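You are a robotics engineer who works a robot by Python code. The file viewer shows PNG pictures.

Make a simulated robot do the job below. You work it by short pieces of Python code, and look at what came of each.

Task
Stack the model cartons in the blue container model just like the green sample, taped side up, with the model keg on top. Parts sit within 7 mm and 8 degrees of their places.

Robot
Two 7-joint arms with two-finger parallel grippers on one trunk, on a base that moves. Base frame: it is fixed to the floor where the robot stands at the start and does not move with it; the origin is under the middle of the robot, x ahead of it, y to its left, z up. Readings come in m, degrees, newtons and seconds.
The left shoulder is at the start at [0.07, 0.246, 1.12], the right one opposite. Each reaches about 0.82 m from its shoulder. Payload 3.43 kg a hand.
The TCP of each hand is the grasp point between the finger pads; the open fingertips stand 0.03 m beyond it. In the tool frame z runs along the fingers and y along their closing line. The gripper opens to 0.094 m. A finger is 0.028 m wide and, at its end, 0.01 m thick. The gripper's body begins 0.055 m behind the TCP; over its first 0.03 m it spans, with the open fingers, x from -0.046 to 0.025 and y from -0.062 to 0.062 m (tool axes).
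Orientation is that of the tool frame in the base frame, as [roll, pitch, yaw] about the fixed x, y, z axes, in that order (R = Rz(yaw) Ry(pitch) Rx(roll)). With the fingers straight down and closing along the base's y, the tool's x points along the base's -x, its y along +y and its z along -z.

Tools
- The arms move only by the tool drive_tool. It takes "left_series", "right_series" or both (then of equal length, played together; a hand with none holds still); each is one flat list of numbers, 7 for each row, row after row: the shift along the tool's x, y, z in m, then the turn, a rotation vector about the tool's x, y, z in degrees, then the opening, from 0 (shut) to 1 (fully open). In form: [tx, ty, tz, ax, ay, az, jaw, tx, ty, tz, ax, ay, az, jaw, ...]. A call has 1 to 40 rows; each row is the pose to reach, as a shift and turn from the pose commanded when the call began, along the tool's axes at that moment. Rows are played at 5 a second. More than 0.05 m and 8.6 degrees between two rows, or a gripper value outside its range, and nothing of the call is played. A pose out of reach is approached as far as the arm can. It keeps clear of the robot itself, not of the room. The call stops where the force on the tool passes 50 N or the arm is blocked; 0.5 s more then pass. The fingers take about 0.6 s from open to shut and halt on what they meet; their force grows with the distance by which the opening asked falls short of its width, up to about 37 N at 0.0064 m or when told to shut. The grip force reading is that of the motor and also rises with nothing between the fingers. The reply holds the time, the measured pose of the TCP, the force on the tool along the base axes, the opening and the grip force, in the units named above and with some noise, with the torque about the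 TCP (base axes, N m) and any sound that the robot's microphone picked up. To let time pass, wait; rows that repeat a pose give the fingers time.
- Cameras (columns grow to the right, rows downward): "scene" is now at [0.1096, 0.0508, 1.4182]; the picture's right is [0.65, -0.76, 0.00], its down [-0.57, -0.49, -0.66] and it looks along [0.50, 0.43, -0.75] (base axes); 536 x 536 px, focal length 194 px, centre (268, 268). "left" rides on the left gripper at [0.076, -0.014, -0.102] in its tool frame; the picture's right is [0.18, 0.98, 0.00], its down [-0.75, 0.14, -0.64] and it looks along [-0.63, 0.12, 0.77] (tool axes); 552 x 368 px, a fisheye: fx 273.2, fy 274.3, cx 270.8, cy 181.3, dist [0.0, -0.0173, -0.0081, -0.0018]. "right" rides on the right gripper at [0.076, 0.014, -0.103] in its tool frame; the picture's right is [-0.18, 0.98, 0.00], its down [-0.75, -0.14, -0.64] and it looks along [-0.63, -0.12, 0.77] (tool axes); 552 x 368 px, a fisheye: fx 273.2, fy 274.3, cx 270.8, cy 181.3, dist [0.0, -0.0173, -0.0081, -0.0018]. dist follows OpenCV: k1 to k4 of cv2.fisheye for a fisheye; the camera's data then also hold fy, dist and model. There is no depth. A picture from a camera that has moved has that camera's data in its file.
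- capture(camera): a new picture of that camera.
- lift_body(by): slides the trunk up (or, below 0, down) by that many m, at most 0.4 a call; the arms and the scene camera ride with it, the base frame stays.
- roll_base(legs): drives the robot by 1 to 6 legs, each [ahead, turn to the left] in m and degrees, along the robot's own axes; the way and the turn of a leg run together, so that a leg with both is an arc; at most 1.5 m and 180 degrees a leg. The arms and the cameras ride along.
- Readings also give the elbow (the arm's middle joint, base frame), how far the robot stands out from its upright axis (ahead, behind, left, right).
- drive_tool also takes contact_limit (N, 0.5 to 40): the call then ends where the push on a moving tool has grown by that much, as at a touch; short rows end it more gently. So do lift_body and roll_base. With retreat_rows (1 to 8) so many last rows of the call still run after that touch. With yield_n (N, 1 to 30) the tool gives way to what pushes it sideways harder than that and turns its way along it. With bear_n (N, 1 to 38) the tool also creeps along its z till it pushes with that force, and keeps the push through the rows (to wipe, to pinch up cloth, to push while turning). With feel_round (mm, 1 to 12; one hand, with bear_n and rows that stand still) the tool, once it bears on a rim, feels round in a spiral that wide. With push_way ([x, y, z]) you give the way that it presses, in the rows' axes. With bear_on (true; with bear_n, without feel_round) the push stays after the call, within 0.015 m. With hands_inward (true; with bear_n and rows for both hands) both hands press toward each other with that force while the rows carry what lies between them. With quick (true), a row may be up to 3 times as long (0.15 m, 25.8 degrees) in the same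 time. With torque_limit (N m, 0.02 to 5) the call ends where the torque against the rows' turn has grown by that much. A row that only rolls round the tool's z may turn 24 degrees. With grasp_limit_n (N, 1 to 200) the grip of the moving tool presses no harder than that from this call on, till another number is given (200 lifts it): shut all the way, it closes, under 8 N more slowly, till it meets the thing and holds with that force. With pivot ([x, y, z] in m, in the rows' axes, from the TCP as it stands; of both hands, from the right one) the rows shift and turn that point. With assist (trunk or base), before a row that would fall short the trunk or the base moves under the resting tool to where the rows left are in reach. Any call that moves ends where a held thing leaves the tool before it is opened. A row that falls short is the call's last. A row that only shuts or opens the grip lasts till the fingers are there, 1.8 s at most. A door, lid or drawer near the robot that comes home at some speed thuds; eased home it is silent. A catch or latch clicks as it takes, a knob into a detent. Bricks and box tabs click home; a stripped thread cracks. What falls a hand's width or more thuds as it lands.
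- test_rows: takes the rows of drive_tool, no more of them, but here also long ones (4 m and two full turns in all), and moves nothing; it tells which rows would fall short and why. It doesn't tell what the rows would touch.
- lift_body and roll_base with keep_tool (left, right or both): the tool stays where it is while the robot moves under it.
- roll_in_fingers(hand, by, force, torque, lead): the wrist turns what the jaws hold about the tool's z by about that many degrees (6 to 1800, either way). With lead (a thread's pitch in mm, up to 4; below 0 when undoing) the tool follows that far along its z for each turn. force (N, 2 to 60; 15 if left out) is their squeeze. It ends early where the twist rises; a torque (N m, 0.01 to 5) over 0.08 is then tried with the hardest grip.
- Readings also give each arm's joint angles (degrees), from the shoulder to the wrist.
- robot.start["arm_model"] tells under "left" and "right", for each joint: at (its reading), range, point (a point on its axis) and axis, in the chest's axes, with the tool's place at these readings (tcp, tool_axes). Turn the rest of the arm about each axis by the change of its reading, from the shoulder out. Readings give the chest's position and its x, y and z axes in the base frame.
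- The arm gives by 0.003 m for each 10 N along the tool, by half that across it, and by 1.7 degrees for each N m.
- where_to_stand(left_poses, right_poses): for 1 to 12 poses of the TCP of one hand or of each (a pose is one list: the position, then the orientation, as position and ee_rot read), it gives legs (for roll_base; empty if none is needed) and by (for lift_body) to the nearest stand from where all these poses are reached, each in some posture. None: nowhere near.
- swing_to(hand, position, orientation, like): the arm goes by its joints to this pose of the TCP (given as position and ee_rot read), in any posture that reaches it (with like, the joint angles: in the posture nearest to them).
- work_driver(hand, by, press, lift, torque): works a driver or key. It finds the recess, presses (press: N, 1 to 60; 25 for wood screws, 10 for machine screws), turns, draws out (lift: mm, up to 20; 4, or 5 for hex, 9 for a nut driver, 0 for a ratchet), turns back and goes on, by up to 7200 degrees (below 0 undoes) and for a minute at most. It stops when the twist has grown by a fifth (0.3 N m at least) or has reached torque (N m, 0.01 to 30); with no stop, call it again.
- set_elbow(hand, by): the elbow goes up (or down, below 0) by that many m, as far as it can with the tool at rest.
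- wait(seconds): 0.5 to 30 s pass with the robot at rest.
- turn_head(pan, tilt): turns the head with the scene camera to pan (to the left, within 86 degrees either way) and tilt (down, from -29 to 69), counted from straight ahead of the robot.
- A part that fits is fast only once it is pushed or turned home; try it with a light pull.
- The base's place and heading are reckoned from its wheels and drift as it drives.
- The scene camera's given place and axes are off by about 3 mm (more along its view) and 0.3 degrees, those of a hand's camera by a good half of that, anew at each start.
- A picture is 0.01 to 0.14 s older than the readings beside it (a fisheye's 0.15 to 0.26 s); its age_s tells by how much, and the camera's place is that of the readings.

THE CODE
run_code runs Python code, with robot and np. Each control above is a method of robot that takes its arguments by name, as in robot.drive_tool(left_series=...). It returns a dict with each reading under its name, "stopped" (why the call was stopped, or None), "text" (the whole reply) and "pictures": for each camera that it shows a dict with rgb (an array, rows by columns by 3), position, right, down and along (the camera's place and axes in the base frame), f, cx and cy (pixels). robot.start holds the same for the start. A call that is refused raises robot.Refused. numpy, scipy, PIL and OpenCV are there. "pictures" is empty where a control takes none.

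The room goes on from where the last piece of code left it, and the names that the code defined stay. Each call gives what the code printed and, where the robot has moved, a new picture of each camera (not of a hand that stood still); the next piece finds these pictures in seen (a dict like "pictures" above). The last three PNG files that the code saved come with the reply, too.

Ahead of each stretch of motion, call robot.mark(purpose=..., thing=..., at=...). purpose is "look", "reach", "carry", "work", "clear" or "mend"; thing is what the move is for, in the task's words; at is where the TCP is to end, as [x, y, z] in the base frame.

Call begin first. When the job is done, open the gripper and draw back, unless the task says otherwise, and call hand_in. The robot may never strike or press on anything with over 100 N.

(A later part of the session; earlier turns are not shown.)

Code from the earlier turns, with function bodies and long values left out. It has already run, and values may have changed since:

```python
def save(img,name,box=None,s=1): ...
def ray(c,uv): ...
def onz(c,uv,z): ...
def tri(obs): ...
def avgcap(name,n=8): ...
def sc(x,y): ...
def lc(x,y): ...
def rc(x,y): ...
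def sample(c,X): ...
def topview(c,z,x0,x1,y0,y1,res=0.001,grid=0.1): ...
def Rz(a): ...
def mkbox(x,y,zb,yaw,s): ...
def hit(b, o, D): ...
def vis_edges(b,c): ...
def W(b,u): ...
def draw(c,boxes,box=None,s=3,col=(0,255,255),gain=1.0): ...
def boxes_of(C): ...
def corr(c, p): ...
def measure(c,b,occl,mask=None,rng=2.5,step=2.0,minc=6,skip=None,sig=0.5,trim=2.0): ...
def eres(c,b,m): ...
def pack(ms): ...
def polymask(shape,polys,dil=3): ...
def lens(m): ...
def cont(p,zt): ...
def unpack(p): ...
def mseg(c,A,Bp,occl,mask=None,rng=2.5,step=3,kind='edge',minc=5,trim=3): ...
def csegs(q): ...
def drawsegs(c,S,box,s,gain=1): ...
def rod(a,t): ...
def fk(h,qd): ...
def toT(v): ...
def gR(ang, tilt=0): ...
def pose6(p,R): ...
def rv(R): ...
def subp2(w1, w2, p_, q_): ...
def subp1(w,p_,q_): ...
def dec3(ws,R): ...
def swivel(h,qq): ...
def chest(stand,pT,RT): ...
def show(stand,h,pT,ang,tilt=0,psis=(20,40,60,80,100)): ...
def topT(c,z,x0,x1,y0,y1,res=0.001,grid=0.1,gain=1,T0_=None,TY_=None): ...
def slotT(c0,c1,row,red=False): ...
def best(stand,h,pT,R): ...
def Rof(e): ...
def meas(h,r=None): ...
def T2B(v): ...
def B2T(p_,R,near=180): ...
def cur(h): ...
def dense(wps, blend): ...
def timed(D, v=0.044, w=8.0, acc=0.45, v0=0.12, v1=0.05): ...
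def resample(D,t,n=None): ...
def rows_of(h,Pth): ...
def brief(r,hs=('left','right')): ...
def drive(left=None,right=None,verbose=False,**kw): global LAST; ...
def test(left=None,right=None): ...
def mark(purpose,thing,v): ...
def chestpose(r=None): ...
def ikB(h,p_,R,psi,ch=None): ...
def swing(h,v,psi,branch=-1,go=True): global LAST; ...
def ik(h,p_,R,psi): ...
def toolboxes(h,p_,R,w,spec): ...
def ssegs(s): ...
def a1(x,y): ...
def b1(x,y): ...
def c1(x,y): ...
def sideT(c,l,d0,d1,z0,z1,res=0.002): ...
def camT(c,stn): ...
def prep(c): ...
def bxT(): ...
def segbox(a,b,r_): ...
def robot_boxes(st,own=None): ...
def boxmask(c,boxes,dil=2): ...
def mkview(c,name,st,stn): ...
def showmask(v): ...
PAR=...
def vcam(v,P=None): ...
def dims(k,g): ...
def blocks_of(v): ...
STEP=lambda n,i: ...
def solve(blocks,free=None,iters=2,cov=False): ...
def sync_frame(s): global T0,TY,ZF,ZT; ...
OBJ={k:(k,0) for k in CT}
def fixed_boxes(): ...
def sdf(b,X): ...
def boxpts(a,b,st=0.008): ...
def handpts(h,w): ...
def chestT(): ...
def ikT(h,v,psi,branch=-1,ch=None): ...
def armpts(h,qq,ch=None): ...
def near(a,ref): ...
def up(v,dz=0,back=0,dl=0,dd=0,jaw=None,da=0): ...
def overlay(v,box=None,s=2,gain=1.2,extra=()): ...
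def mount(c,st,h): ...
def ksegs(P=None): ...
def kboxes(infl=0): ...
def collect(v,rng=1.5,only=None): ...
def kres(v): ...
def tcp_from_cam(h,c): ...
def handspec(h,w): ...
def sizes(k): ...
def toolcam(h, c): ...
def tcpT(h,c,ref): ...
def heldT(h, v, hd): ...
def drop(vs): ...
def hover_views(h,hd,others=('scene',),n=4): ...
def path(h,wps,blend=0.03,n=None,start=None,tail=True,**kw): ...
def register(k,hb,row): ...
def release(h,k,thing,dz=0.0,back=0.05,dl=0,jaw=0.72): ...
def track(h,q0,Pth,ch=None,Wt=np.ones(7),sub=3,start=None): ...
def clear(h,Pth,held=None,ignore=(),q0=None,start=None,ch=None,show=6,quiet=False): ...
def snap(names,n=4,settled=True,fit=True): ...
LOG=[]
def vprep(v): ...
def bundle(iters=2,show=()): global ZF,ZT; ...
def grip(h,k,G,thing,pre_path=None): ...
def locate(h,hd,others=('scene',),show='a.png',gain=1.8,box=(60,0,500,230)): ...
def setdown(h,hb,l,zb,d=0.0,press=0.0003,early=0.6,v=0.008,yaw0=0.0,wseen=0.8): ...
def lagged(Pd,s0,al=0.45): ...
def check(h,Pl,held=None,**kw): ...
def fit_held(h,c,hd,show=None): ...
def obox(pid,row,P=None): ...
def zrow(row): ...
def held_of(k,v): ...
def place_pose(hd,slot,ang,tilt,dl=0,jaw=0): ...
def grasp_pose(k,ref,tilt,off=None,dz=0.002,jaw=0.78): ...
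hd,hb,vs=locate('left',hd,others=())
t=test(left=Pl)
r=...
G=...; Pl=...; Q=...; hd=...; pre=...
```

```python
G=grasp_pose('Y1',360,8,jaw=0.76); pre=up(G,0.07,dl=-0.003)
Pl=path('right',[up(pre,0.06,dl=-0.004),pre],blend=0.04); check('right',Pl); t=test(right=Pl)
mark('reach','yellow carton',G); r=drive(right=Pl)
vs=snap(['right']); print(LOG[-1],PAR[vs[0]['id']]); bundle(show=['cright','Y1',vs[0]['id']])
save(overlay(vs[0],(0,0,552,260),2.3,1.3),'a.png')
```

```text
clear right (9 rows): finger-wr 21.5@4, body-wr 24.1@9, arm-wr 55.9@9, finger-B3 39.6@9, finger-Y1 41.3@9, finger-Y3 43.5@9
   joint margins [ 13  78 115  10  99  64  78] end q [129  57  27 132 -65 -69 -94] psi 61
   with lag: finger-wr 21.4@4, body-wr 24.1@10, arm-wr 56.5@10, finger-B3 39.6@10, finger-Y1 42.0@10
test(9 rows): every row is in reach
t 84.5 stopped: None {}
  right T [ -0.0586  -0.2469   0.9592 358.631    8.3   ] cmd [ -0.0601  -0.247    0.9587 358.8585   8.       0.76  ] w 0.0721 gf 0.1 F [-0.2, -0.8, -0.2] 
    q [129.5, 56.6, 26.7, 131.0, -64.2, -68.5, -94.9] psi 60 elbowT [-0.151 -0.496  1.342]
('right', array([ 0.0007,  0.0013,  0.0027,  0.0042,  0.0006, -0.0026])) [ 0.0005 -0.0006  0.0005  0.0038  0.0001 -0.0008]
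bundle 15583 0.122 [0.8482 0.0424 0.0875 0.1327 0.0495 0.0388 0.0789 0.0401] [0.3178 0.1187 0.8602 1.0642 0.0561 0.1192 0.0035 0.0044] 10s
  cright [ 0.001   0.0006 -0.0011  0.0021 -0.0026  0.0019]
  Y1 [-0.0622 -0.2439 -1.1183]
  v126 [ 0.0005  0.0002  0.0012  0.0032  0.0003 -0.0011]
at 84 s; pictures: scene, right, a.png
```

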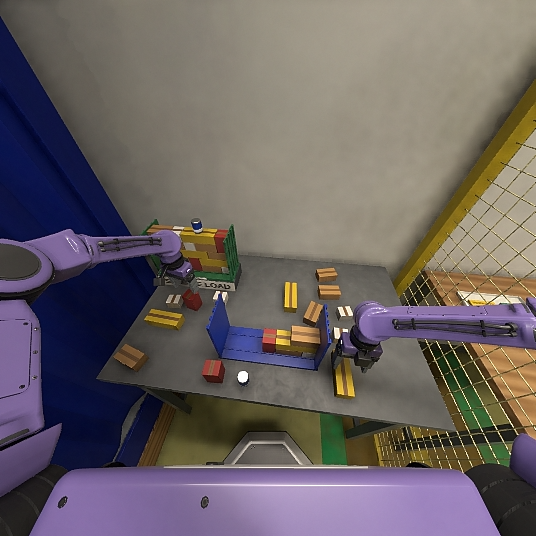

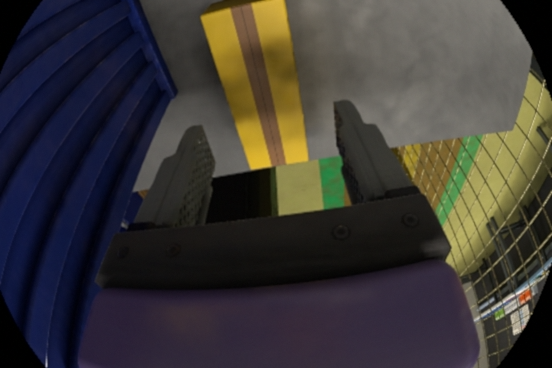

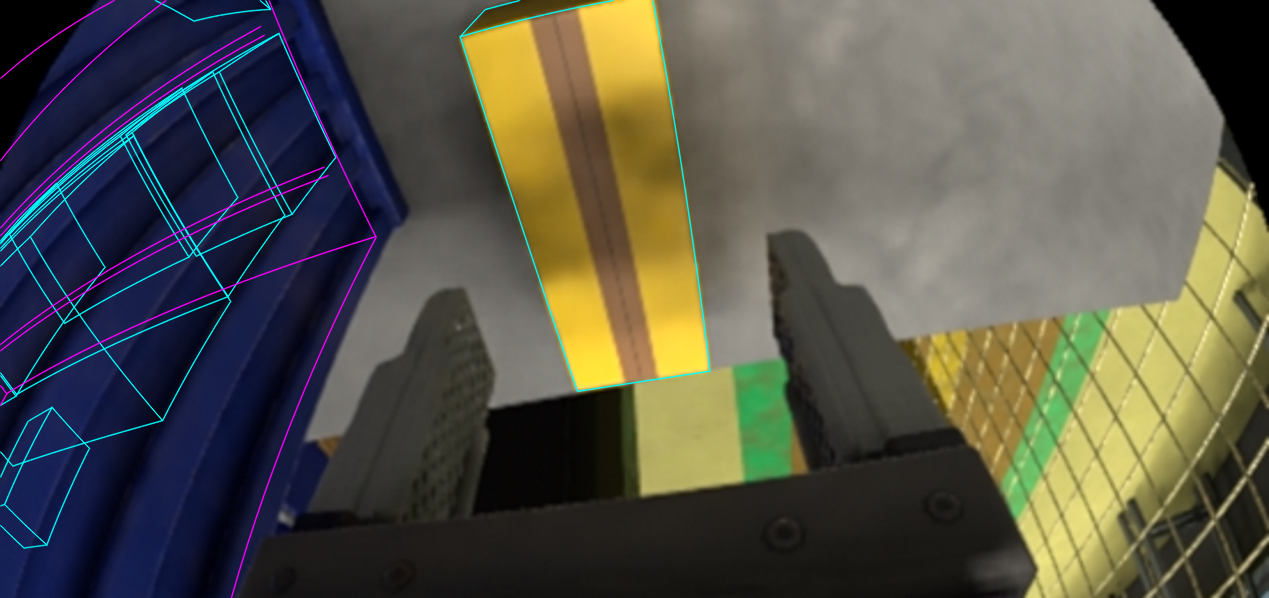

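```python
G=grasp_pose('Y1',360,8,jaw=0.76)
hd=grip('right','Y1',G,'yellow carton')
Q=place_pose(hd,(0,3,1),270,8,dl=-0.0003); Hv=up(Q,0.092,dl=-0.002); print(Q)
Pl=path('right',[up(G,0.08,jaw=0,dl=-0.004),up(G,0.258,jaw=0,dl=-0.02,dd=0.015,da=-12),[0,0.035,1.147,271,8,0],up(Hv,0.045,dl=-0.01),Hv],blend=[0.03,0.085,0.085,0.03])
q1=check('right',Pl,hd); t=test(right=Pl); t=test(right=np.r_[Pl,path('right',[Q],start=Hv)])
```

```text
t 86.9 stopped: None {}
  right T [ -0.0599  -0.2428   0.8872 358.8655   8.1   ] cmd [ -0.0601  -0.2439   0.8889 358.8817   8.       0.    ] w 0.0541 gf 17.7 F [0.5, 0.4, 0.4] 
    q [114.7, 51.4, 28.9, 125.1, -76.1, -58.4, -93.2] psi 57 elbowT [-0.118 -0.475  1.305]
 held Y1 shift mm [-1.   0.8 -1.3] rot deg [ 0.02 -0.16 -0.16] n 114 res 0.14
[  0.0008   0.0868   0.8996 270.       8.       0.    ]
 clear right (22 rows): arm-wr 17.1@0, held-wl 4.8@22, held-R2 12.9@22, finger-table 16.4@0, body-wr 21.4@0, finger-wr 28.9@0
   joint margins [ 11   7 104  10  89  73  78] end q [130 -16  38  92 -13 -41 -18] psi 20
   with lag: arm-wr 16.4@0, held-wl 4.9@23, finger-table 13.4@0, held-R2 13.7@23, body-wr 21.3@0
test(22 rows): every row is in reach
test(28 rows): every row is in reach
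at 87 s; pictures: scene, right
```

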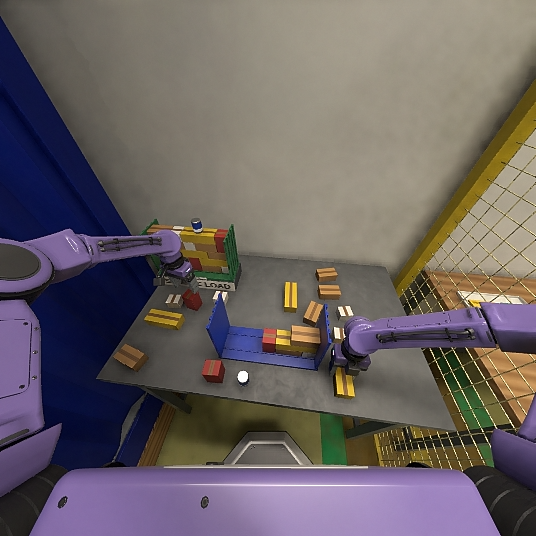

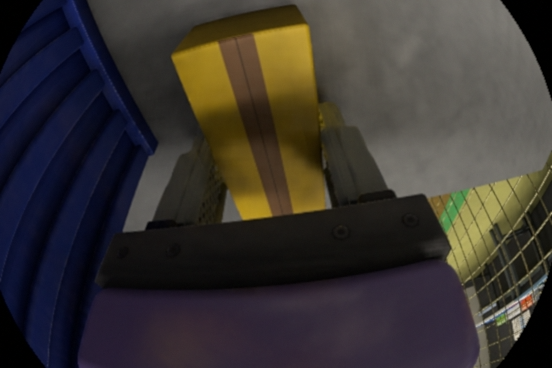

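```python
mark('carry','yellow carton',Q)
r=drive(right=Pl)
hd,hb,vs=locate('right',hd); print(LOG[-1],PAR[vs[0]['id']])
save(overlay(vs[1],(200,290,370,400),7,1.2,[hb]),'b.png')
```

```text
t 91.7 stopped: None {}
  right T [  0.001    0.0854   0.9927 269.8518   7.9   ] cmd [  0.0008   0.0848   0.9916 270.       8.       0.    ] w 0.0541 gf 17.5 F [0.1, -0.2, -0.8] 
    q [129.2, -14.7, 38.6, 92.1, -15.2, -42.0, -16.6] psi 21 elbowT [-0.113 -0.162  1.403]
 held Y1 shift mm [ 0.3  0.9 -0.1] rot deg [ 0.03 -0.01 -0.07] n 116 res 0.19
 seen [0.0007 0.0882 0.9726] bottom 0.9532 yaw -89.96 up [-0.03 -0.15] | by command [-0.0001  0.0874  0.9716] | n 176 res 0.26 sd [0.2 0.2 0.2]
('right', array([ 0.0012, -0.0025, -0.0002, -0.0026,  0.0016, -0.0017])) [ 0.0005 -0.0011 -0.0001 -0.0021  0.0014 -0.0013]
at 92 s; pictures: scene, right, a.png, b.png
```

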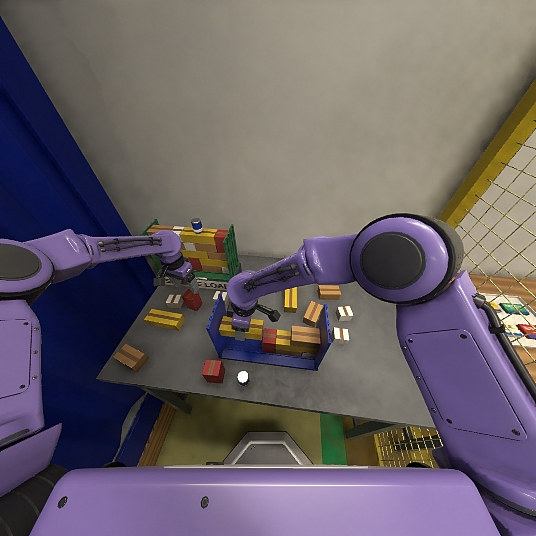

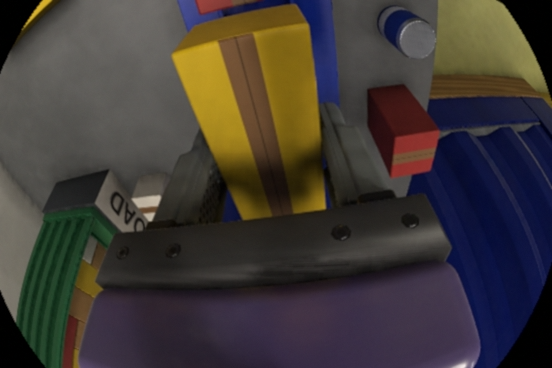

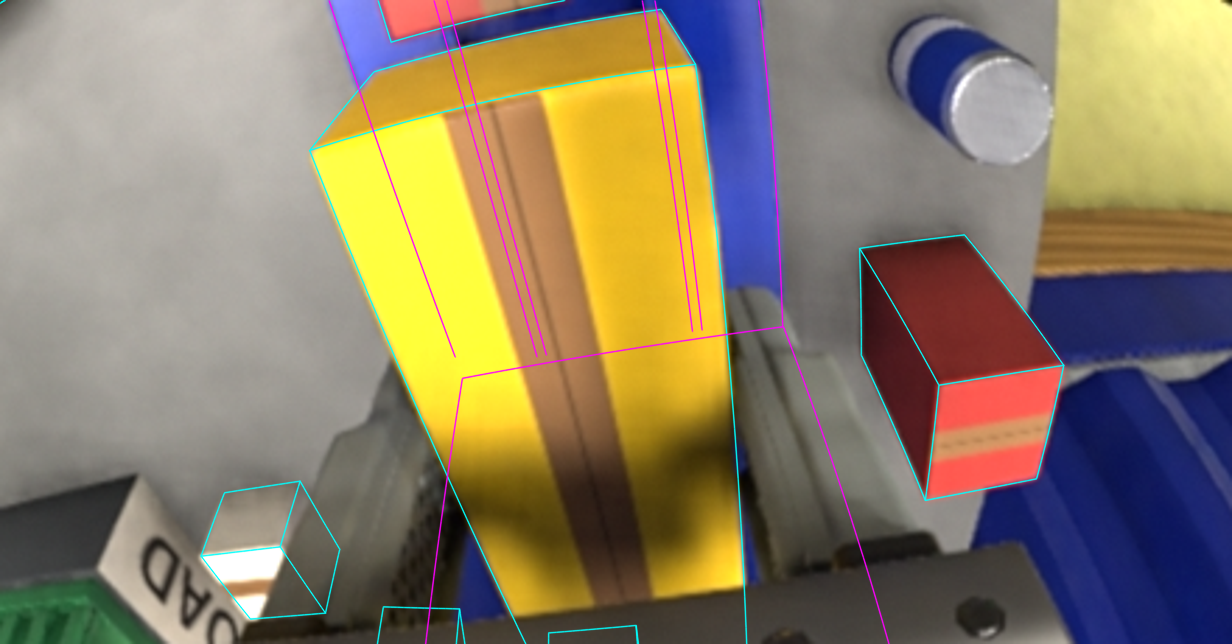

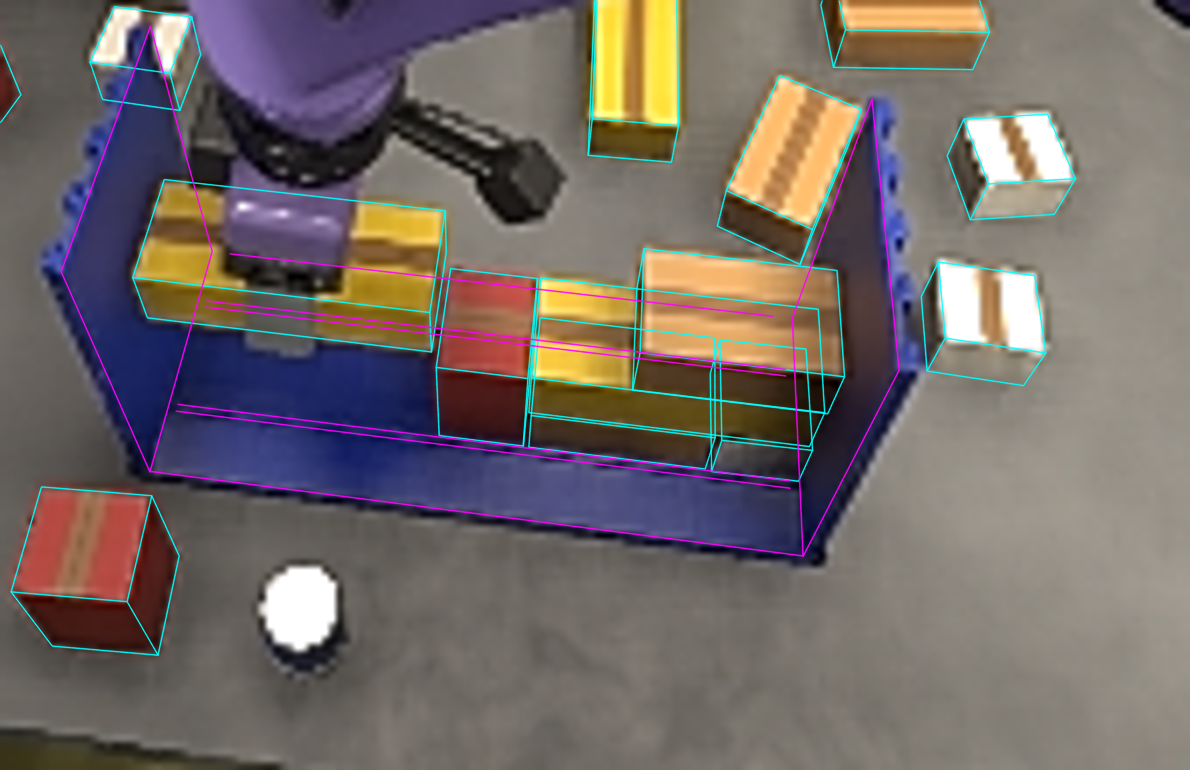

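```python
Pl,Q=setdown('right',hb,0.0898,zrow(1),press=0.0008,early=0.08,v=0.014,wseen=0.9); print(len(Pl))
mark('carry','yellow carton',Q)
r=drive(right=Pl,contact_limit=9); print(r['right_ft_torque'])
hd,hb,vs=locate('right',hd)
```

```text
shift mm [ -0.7   1.7 -92.9] turn -0.04
10
t 95.9 stopped: None {}
  right T [ -0.0004   0.0861   0.9009 270.0655   8.1   ] cmd [  0.0001   0.0865   0.8987 269.9583   8.       0.    ] w 0.0541 gf 18.0 F [0.5, -0.2, 2.6] 
    q [112.9, -15.6, 36.3, 85.7, -33.4, -36.7, -8.5] psi 29 elbowT [-0.078 -0.157  1.332]
[-0.11, -0.02, 0.01]
 held Y1 shift mm [-0.1  0.9 -0.2] rot deg [0.01 0.15 0.02] n 38 res 0.18
 seen [0.0004 0.089  0.8799] bottom 0.8605 yaw -90.08 up [0.07 0.01] | by command [-0.0008  0.0891  0.879 ] | n 176 res 0.21 sd [0.1 0.1 0.1]
at 96 s; pictures: scene, right, a.png
```

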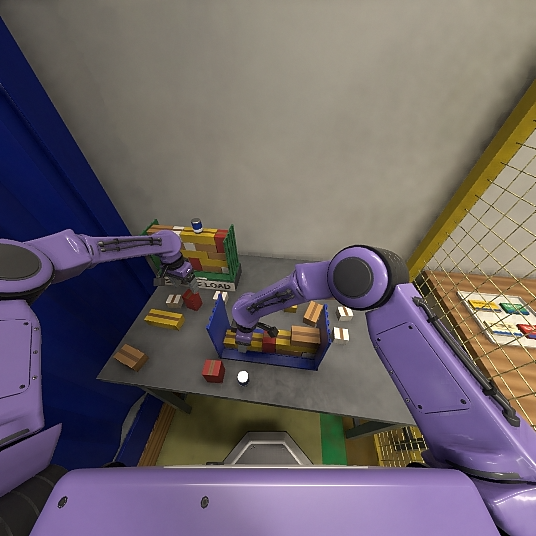

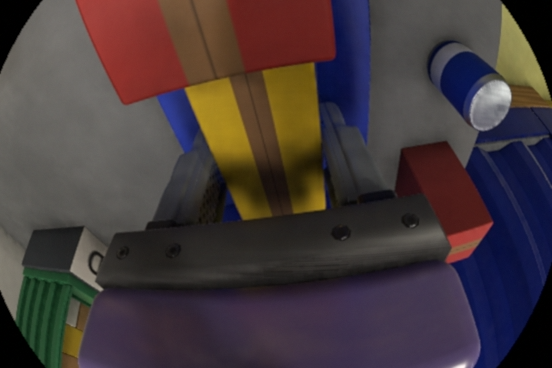

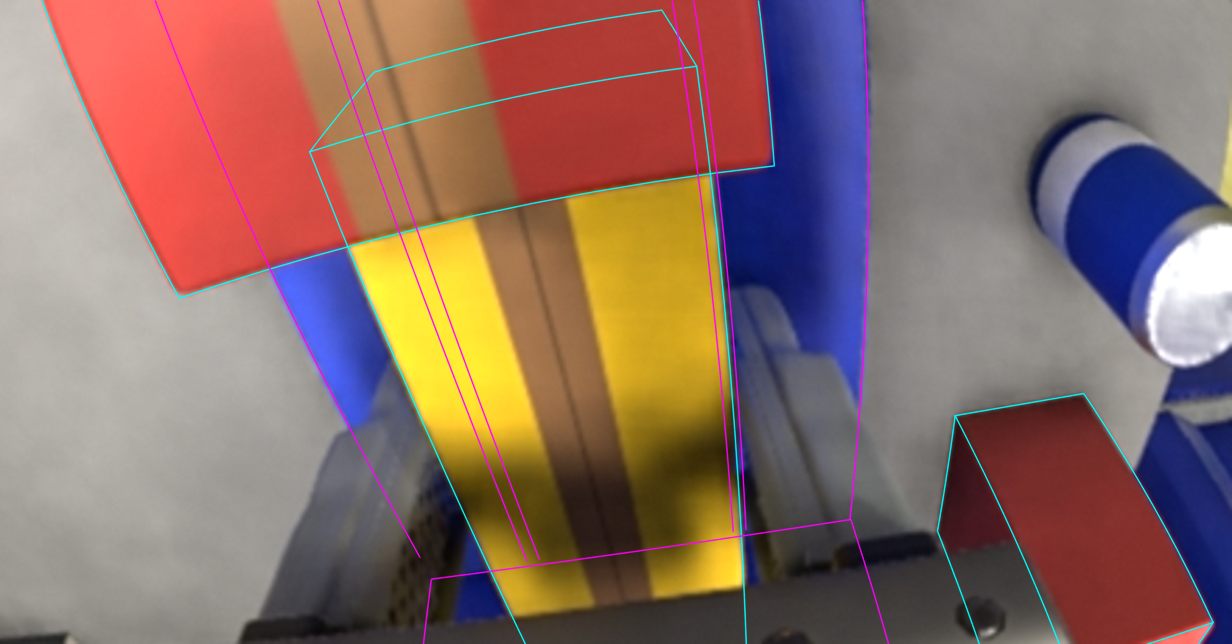

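```python
register('Y1',hb,1)
r=release('right','Y1','yellow carton',back=0.05)
vs=snap(['right','scene'],settled=False); bundle(show=['cright','Y1p','R2p','W2'])
G=grasp_pose('W2',360,22,off=0.007,dz=0.002,jaw=0.76); print(G)
Pl=path('right',[[0.005,0.03,1.14,282,10,0.74],up(G,0.25,dl=-0.01,dd=0.01,da=-6),up(G,0.02,back=0.05,dl=-0.002),G],blend=[0.09,0.085,0.03],tail=False)
q1=check('right',Pl); t=test(right=Pl)
hd=held_of('W2',G); Q=place_pose(hd,(0,1,2),270,22,dl=0.001); clear('right',[Q],hd,start=up(Q,0.01),q0=ikT('right',up(Q,0.01),30))
```

```text
t 97.5 stopped: None {}
  right T [  0.0004   0.08     0.9479 270.0655   8.1   ] cmd [  0.0001   0.0795   0.9482 269.9583   8.       0.72  ] w 0.0676 gf 0.1 F [0.6, 0.5, -0.5] 
    q [120.0, -12.1, 39.6, 91.0, -30.6, -40.0, -8.2] psi 29 elbowT [-0.082 -0.173  1.371]
bundle 16909 0.124 [0.8482 0.0425 0.0874 0.1326 0.0495 0.0388 0.0789 0.04  ] [0.3171 0.1186 0.8603 1.0644 0.0561 0.1192 0.0034 0.0044] 12s
  cright [ 0.0005  0.0005 -0.0006  0.0025 -0.0016  0.0025]
  Y1p [ 0.0002  0.0889 90.006 ]
  R2p [ 0.     -0.001  89.8782]
  W2 [ 0.0649 -0.2558 -2.0411]
[  0.0719  -0.2561   0.889  357.9589  22.       0.76  ]
 clear right (20 rows): finger-table 8.1@20, finger-W2 9.1@18, finger-Y1 26.7@0, finger-wr 31.2@20, body-wr 35.6@20, finger-B4 37.1@20
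   joint margins [ 34  12  94  39 123  53  56] end q [  94   43   53   84  -41  -86 -116] psi 62
   with lag: finger-W2 9.0@20, finger-table 10.5@21, finger-Y1 23.7@0, finger-wr 29.0@14, body-wr 35.9@21
test(20 rows): every row is in reach
 clear right (1 rows): held-Y1 1.3@1, held-wl 1.3@0, finger-wl 6.3@0, body-wl 7.5@0, finger-Y1 9.5@1, arm-wl 54.5@1
   joint margins [ 53  10 108  55 139 140 150] end q [117 -13  39  89 -25 -24 -22] psi 30
at 98 s; pictures: scene, right
```

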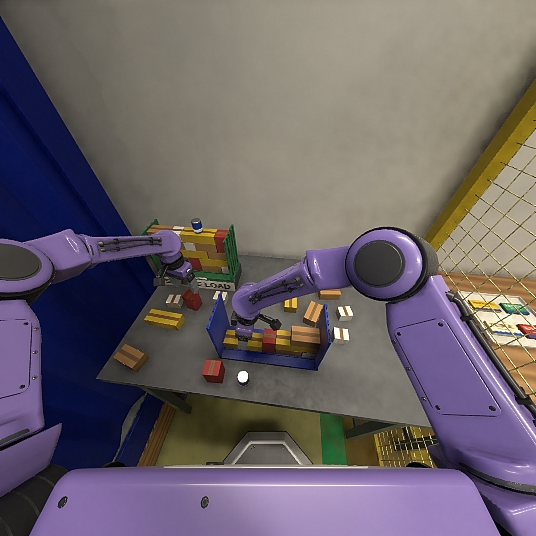

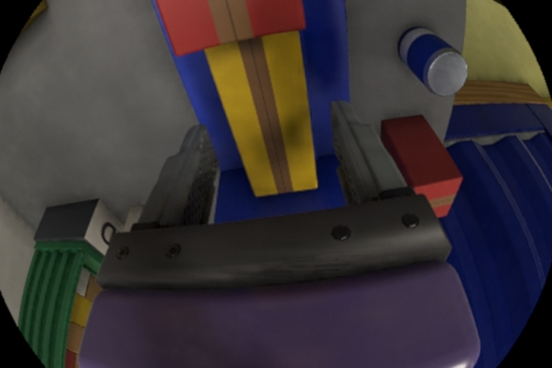

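```python
hd=grip('right','W2',G,'white carton',Pl)
Q=place_pose(hd,(0,1,2),270,22,dl=0.0005); Hv=up(Q,0.013,dl=-0.005); print(Q)
Pl=path('right',[up(G,0.255,jaw=0,dl=-0.008,dd=-0.01,da=-12),[0,0.03,1.145,271,22,0],up(Hv,0.05,dl=-0.02),Hv],blend=[0.08,0.09,0.03])
q1=check('right',Pl,hd); t=test(right=Pl)
```

```text
t 103.0 stopped: None {}
  right T [  0.0723  -0.2571   0.89   357.9296  22.2001] cmd [  0.0719  -0.2561   0.889  357.9589  22.       0.    ] w 0.0535 gf 17.3 F [-0.5, -0.1, 0.6] 
    q [94.9, 43.0, 52.0, 83.6, -39.8, -86.3, -116.4] psi 62 elbowT [-0.078 -0.431  1.249]
 held W2 shift mm [-1.7  0.6  0.8] rot deg [-0.07 -0.27  0.17] n 138 res 0.23
[  0.0006   0.1266   0.9413 270.      22.       0.    ]
 clear right (22 rows): held-wl 6.7@22, finger-wl 13.6@22, held-Y1 14.1@22, body-wl 14.9@22, finger-table 16.2@0, finger-Y1 22.5@22
   joint margins [ 33  14  95  34 124  54  57] end q [117  -9  42  91 -33 -26 -16] psi 34
   with lag: held-wl 7.0@23, finger-table 12.7@0, finger-wl 13.9@23, held-Y1 14.9@23, body-wl 15.2@23
test(22 rows): every row is in reach
at 103 s; pictures: scene, right
```

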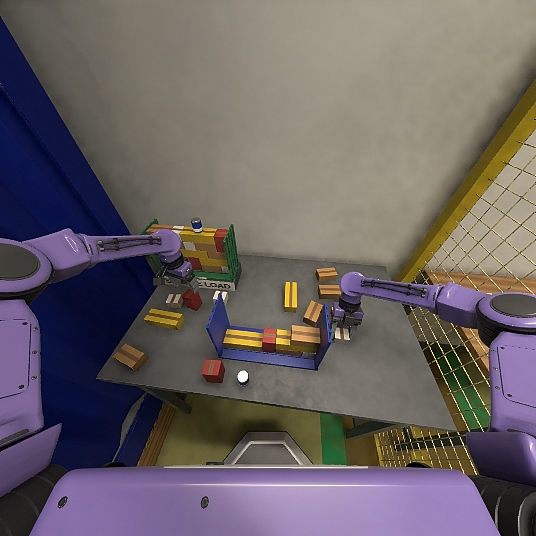

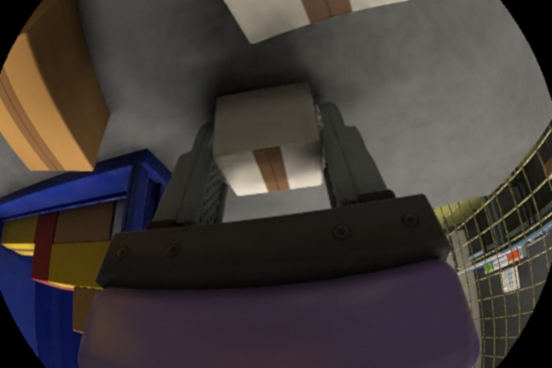

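```python
mark('carry','white carton',Q)
r=drive(right=Pl)
hd,hb,vs=locate('right',hd)
save(overlay(vs[1],(200,290,370,400),7,1.2,[hb]),'b.png')
```

```text
t 107.8 stopped: None {}
  right T [ -0.0006   0.1226   0.9552 269.9296  22.2001] cmd [  0.0006   0.1216   0.9543 270.      22.       0.    ] w 0.0535 gf 17.4 F [0.6, -0.2, -0.5] 
    q [116.9, -8.9, 41.9, 91.3, -33.7, -26.1, -14.9] psi 34 elbowT [-0.074 -0.186  1.356]
 held W2 shift mm [1.  0.6 0.2] rot deg [-0.07  2.43  0.18] n 141 res 0.2
 seen [0.0001 0.13   0.932 ] bottom 0.9126 yaw -90.33 up [0.04 2.15] | by command [-0.0001  0.1297  0.9322] | n 323 res 0.22 sd [0.2 0.2 0.1]
at 108 s; pictures: scene, right, a.png, b.png
```

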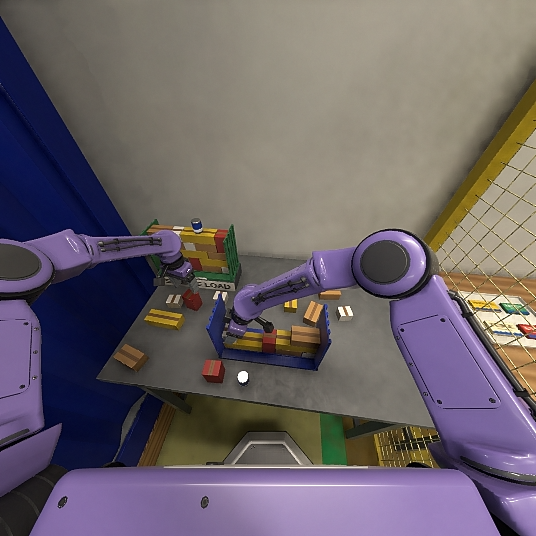

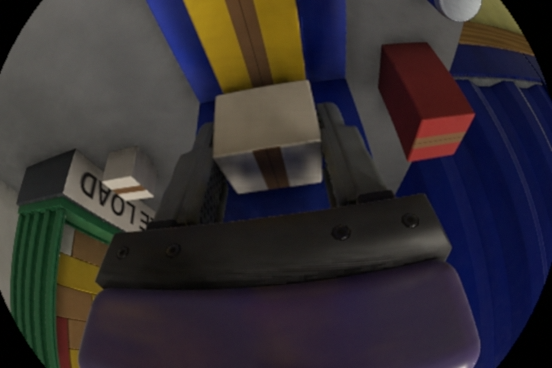

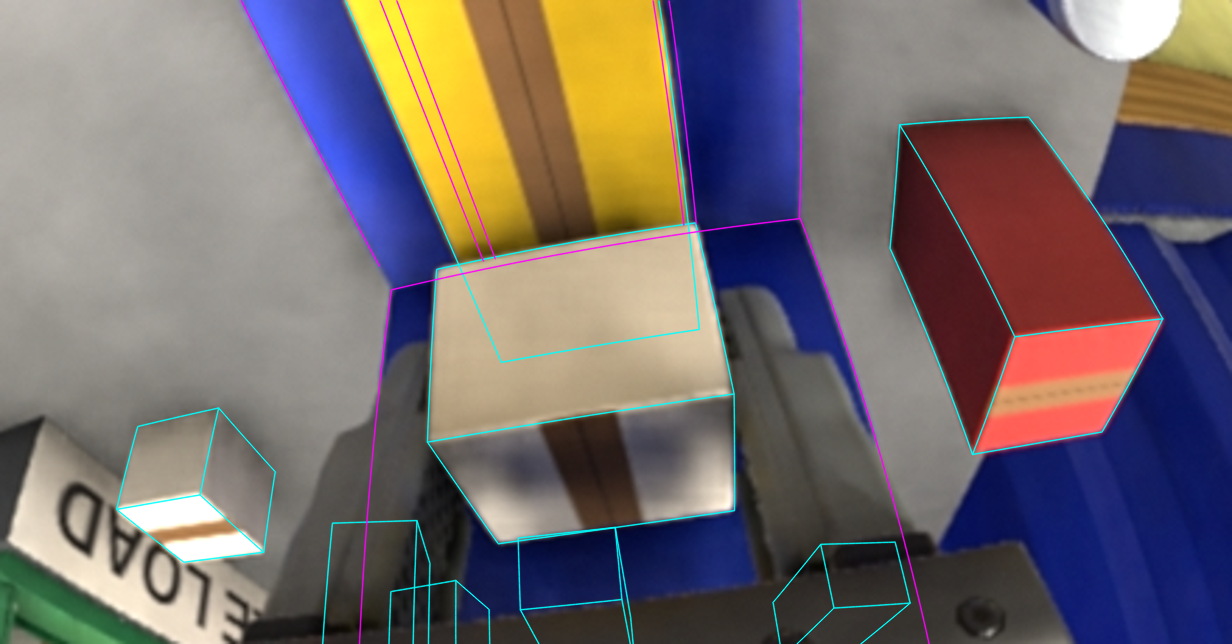

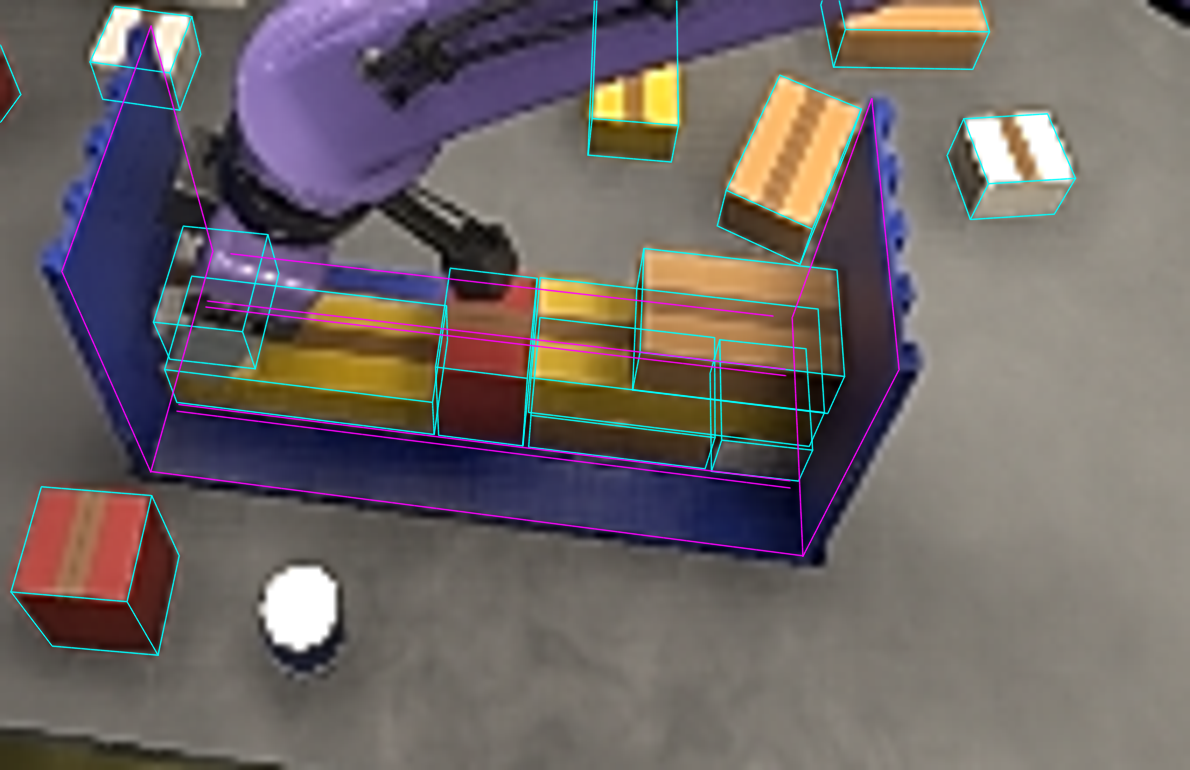

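```python
def setdown(h,hb,l,zb,d=0.0,press=0.0005,early=0.6,v=0.008,yaw0=0.0,wseen=0.8):
    c0=cur(h); yaw=np.degrees(np.arctan2(hb['R'][1,0],hb['R'][0,0])); da=near(90+yaw0,yaw)-yaw
    dt=-np.degrees(hb['R'][:,2]@Rz(c0[3])[:,0]); dt=dt if abs(dt)>0.35 else 0
    now=np.r_[wseen*hb['c'][:2]+(1-wseen)*hb['pred'][:2],hb['pred'][2]]
    dv=np.array([d,l,zb+hb['s'][2]/2-press])-now; q1=c0.copy(); q1[3]+=da; q1[4]+=dt; q1[5]=0
    rel=gR(c0[3],c0[4]).T@(hb['pred']-c0[:3]); q1[:3]=hb['pred']+dv-gR(q1[3],q1[4])@rel
    m=q1.copy(); m[2]=c0[2]+(q1[2]-c0[2])*early
    print(' shift mm',np.round(dv*1000,1),'turn',round(da,2),'tilt',round(dt,2))
    return path(h,[m,q1],blend=0.003,v=v,acc=0.6),q1
Pl,Q=setdown('right',hb,0.1352,zrow(2),d=0.0,press=0.0007,wseen=0.6); print(len(Pl),Q); clear('right',Pl,hd)
mark('carry','white carton',Q)
r=drive(right=Pl,contact_limit=9); print(r['right_ft_torque'])
hd,hb,vs=locate('right',hd)
```

```text
shift mm [ -0.    5.4 -13.1] turn 0.33 tilt 2.15
5 [  0.0006   0.1262   0.9408 270.3276  24.152    0.    ]
 clear right (5 rows): held-Y1 0.5@5, held-wl 2.2@3, finger-wl 8.0@3, finger-Y1 9.1@5, body-wl 12.8@3, held-railb 34.9@5
   joint margins [ 54  14 105  53 129 138 155] end q [114  -9  42  90 -35 -23 -17] psi 36
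t 109.2 stopped: None {}
  right T [  0.002    0.1258   0.9425 270.2261  24.4001] cmd [  0.0006   0.1262   0.9408 270.3276  24.152    0.    ] w 0.0535 gf 17.4 F [-0.4, -1.5, 4.1] 
    q [114.2, -8.7, 41.6, 90.3, -35.1, -23.3, -16.9] psi 36 elbowT [-0.07  -0.187  1.347]
[0.09, -0.03, 0.0]
 held W2 shift mm [-0.2  0.6  0.2] rot deg [-0.04  0.42  0.14] n 140 res 0.19
 seen [0.0004 0.135  0.9199] bottom 0.9005 yaw -89.92 up [0.07 0.43] | by command [-0.0001  0.1353  0.919 ] | n 322 res 0.22 sd [0.1 0.2 0.1]
at 109 s; pictures: scene, right, a.png
```

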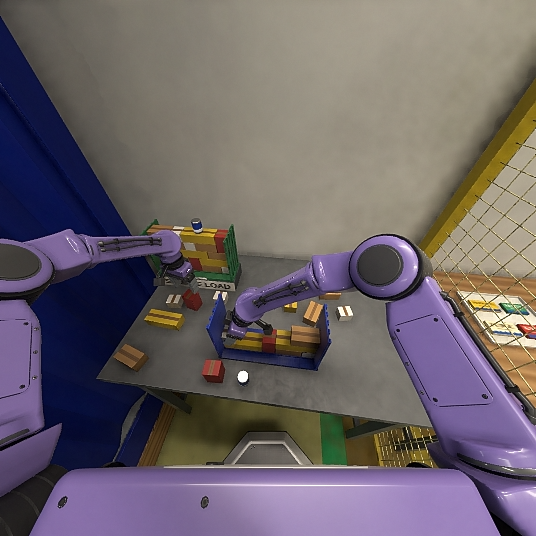

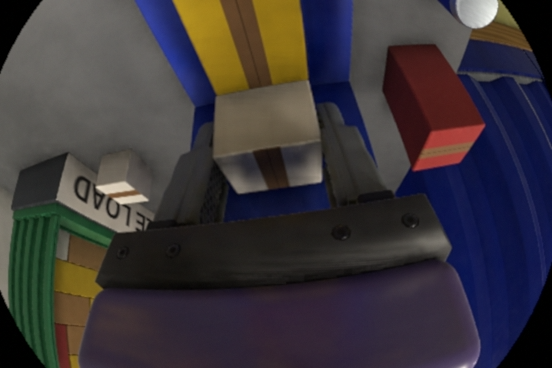

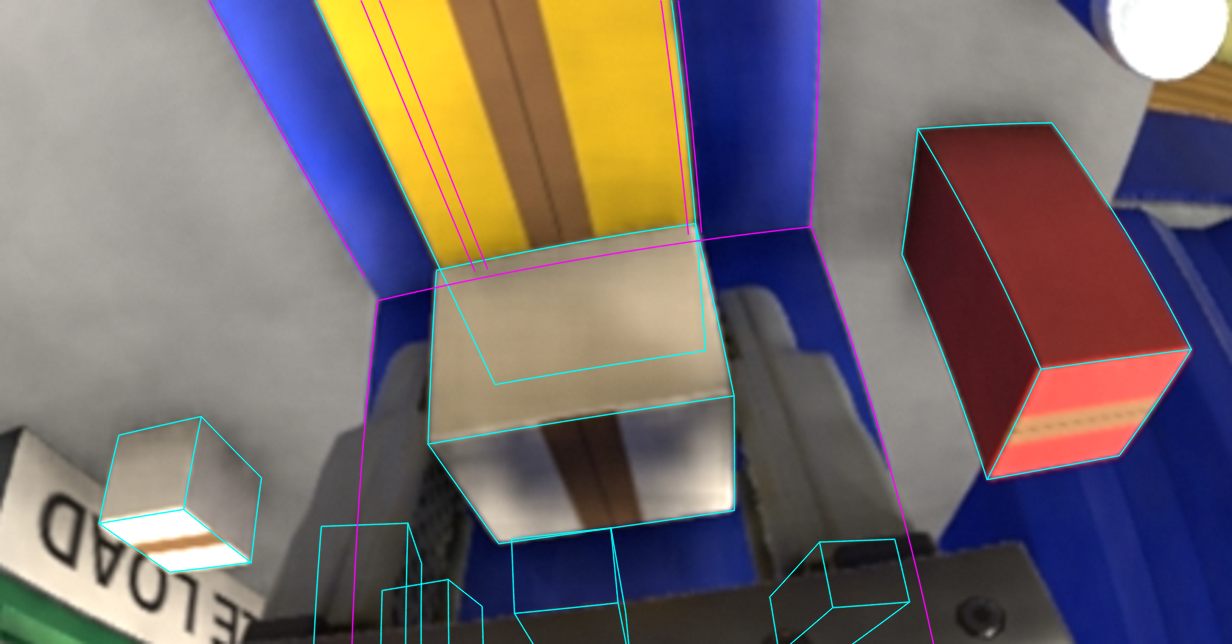

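```python
register('W2',hb,2)
r=release('right','W2','white carton',back=0.05)
vs=snap(['right','scene'],settled=False); bundle(show=['cright','W2p','Y1p','R2p','B4'])
G=grasp_pose('B4',360,0,dz=-0.001,jaw=0.76); print(G)
Pl=path('right',[[0.06,0.03,1.06,285,14,0.74],[0.155,-0.09,1.04,322,3,0.76],up(G,0.08,dd=0.004),G],blend=[0.06,0.06,0.04],tail=False)
q1=check('right',Pl); t=test(right=Pl)
```

```text
t 111.5 stopped: None {}
  right T [  0.0009   0.1067   0.9862 270.2261  24.4001] cmd [  0.0007   0.1057   0.9864 270.3276  24.152    0.72  ] w 0.0673 gf 0.0 F [-0.8, 0.2, -1.1] 
    q [121.0, -3.2, 43.6, 97.0, -33.3, -25.9, -16.9] psi 36 elbowT [-0.074 -0.213  1.38 ]
bundle 18747 0.128 [0.848  0.0424 0.0874 0.1326 0.0495 0.0388 0.0789 0.04  ] [0.3169 0.1186 0.8603 1.0645 0.056  0.1187 0.0034 0.0041] 14s
  cright [ 0.0008  0.0003 -0.0003  0.0034 -0.0025  0.0017]
  W2p [ 0.0003  0.135  89.8432]
  Y1p [ 0.0001  0.0888 90.0793]
  R2p [-0.     -0.001  89.9105]
  B4 [  0.1479  -0.1597 -21.6032]
[  0.1479  -0.1597   0.8858 338.3968   0.       0.76  ]
 clear right (14 rows): finger-table 7.8@14, arm-wr 29.0@14, finger-B4 9.3@13, finger-Y2 10.9@13, finger-W2 23.6@0, finger-wl 32.6@0
   joint margins [ 48  21  98  47 110  87  81] end q [ 99  26  45  79 -54 -61 -91] psi 53
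   with lag: finger-B4 8.4@14, finger-Y2 10.1@14, finger-table 10.2@15, arm-wr 30.4@15, finger-W2 21.5@0
test(14 rows): every row is in reach
at 112 s; pictures: scene, right
```

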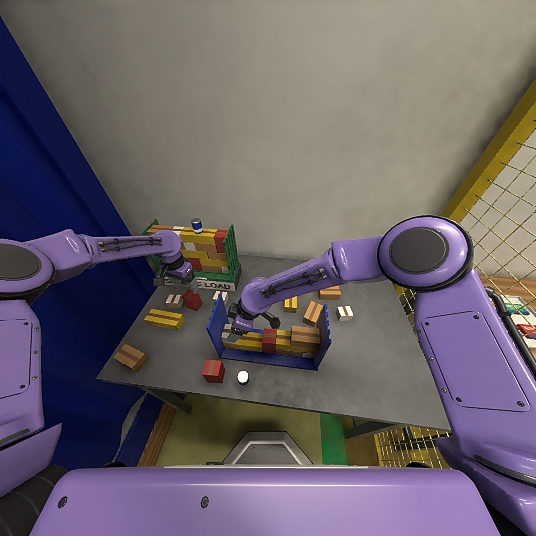

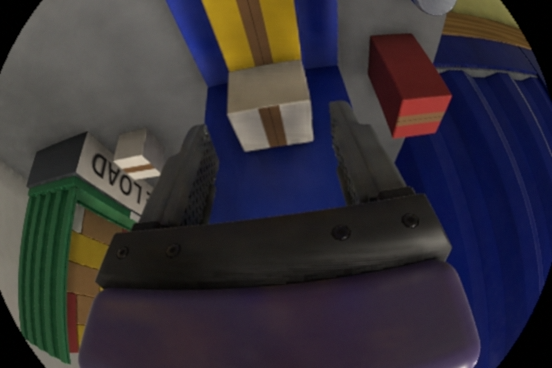

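```python
def grip(h,k,G,thing,pre_path=None):
    Pl=path(h,[G],v=0.03,tail=False) if pre_path is None else pre_path
    Pl=np.r_[Pl,[up(G,jaw=0)]]; mark('reach',thing,G); r=drive(**{h:Pl},grasp_limit_n=22)
    hd=held_of(k,G); hd=fit_held(h,avgcap(h,3),hd); del OBJ[k]; return hd
hd=grip('right','B4',G,'brown carton',Pl)
Q=place_pose(hd,(1,3,2),270,0,dl=-0.0005); Hv=up(Q,0.052); print(Q)
Pl=path('right',[up(G,0.12,jaw=0,dl=0.008,dd=0.005,da=-4),[0.11,-0.02,1.025,298,0,0],up(Hv,0.035,dd=0.005),Hv],blend=[0.06,0.06,0.03])
q1=check('right',Pl,hd); t=test(right=Pl)
```

```text
t 115.6 stopped: None {}
  right T [  0.1467  -0.1593   0.8844 338.3725  -0.    ] cmd [  0.1479  -0.1597   0.8858 338.3968   0.       0.    ] w 0.0539 gf 21.1 F [-0.7, 0.2, 0.4] 
    q [98.6, 25.2, 45.3, 78.8, -54.4, -61.1, -91.3] psi 53 elbowT [-0.045 -0.351  1.271]
 held B4 shift mm [ 1.   0.5 -1.3] rot deg [ 0.02 -0.26 -0.04] n 116 res 0.22
[  0.0005   0.068    0.9368 270.       0.       0.    ]
 clear right (15 rows): arm-wr 33.1@0, held-R2 13.3@15, held-W2 13.7@15, finger-table 14.8@0, finger-Y2 18.8@1, body-wr 35.7@4
   joint margins [ 44  12 100  54 110  92  81] end q [124 -11  43  90 -27 -55  -2] psi 30
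   with lag: arm-wr 31.2@0, finger-table 11.8@0, held-R2 13.9@16, held-W2 14.3@16, finger-Y2 18.9@2
test(15 rows): every row is in reach
at 116 s; pictures: scene, right
```

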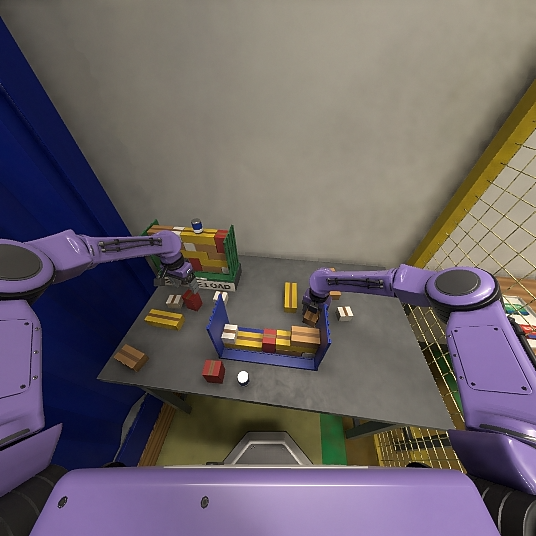

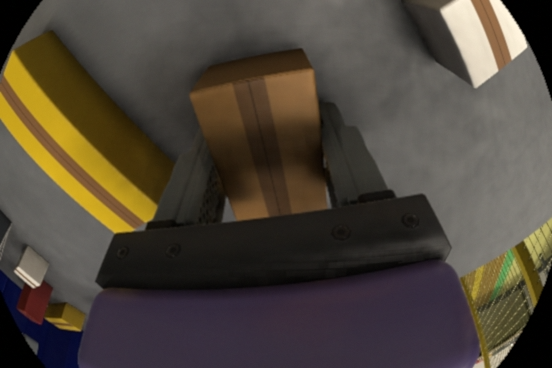

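```python
mark('carry','brown carton',Q)
r=drive(right=Pl)
hd,hb,vs=locate('right',hd)
```

```text
t 119.1 stopped: None {}
  right T [ -0.0003   0.0675   0.9891 270.1725   0.1   ] cmd [  0.0005   0.068    0.9888 270.       0.       0.    ] w 0.0537 gf 21.6 F [-0.2, 0.8, -0.8] 
    q [124.7, -11.2, 42.9, 90.8, -26.6, -54.4, -3.0] psi 29 elbowT [-0.098 -0.175  1.391]
 held B4 shift mm [-0.   0.7 -0.1] rot deg [ 0.    0.03 -0.05] n 119 res 0.18
 seen [0.     0.0665 0.972 ] bottom 0.9526 yaw -89.92 up [ 0.03 -0.24] | by command [-0.0002  0.067   0.9718] | n 238 res 0.19 sd [0.2 0.2 0.1]
at 119 s; pictures: scene, right, a.png
```

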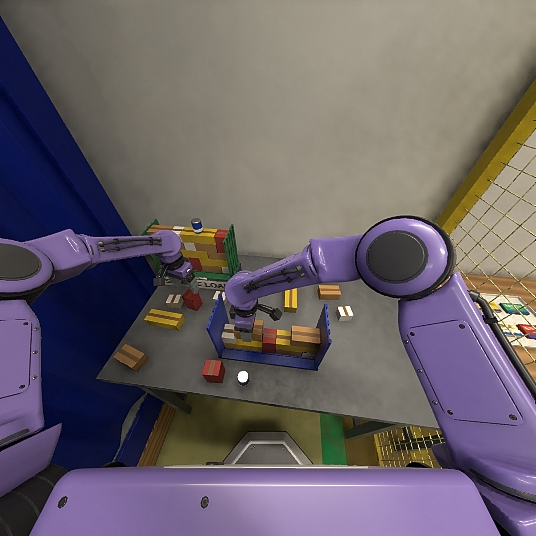

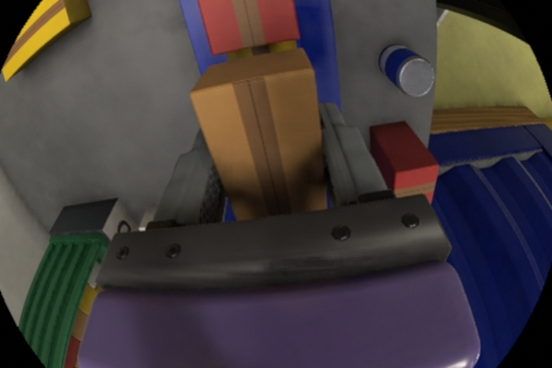

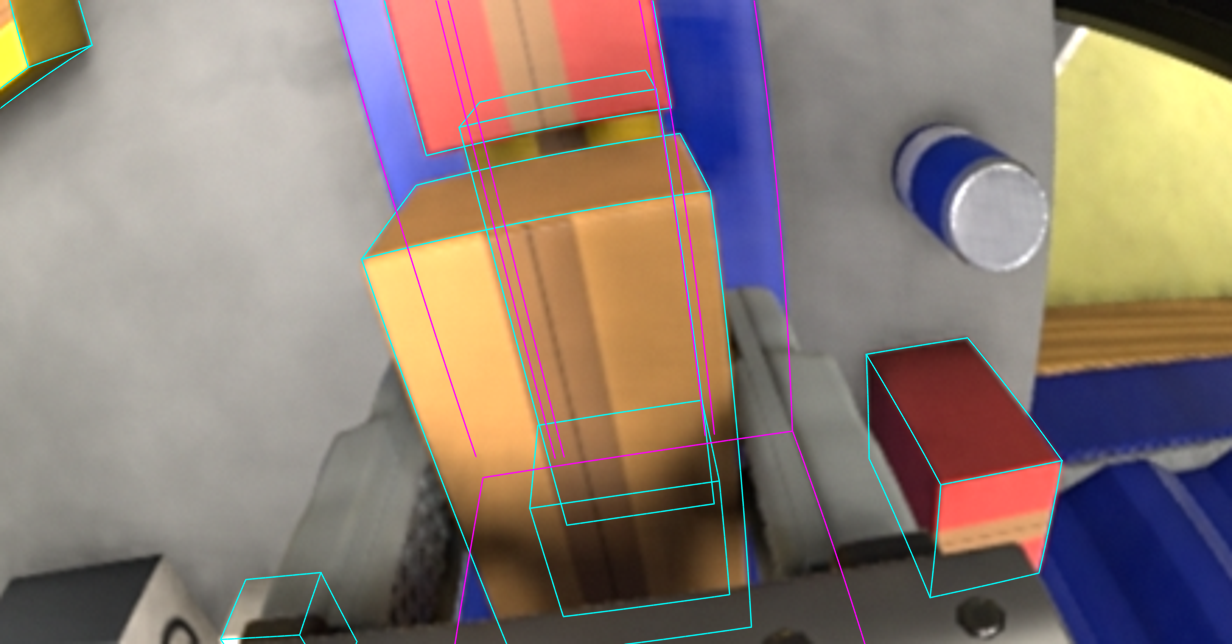

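```python
Pl,Q=setdown('right',hb,0.0672,zrow(2),press=0.0005,early=0.12,v=0.013,wseen=0.7); print(len(Pl))
mark('carry','brown carton',Q)
r=drive(right=Pl,contact_limit=9); print(r['right_ft_torque'])
hd,hb,vs=locate('right',hd,others=())
```

```text
shift mm [  0.    0.6 -52.6] turn -0.08 tilt 0
7
t 121.8 stopped: None {}
  right T [  0.0021   0.0685   0.9357 270.0725   0.2   ] cmd [  0.0005   0.0686   0.9362 269.9236   0.       0.    ] w 0.0537 gf 20.9 F [0.2, -0.1, -0.9] 
    q [117.7, -14.5, 39.4, 87.1, -30.9, -49.6, -3.1] psi 29 elbowT [-0.085 -0.159  1.359]
[-0.01, 0.0, 0.01]
 held B4 shift mm [-0.1  0.7 -0. ] rot deg [ 0.03  0.1  -0.01] n 80 res 0.22
 seen [0.0012 0.0681 0.9196] bottom 0.9002 yaw -89.94 up [ 0.07 -0.18] | by command [-0.0001  0.0677  0.9192] | n 195 res 0.16 sd [0.1 0.1 0.1]
at 122 s; pictures: scene, right, a.png
```

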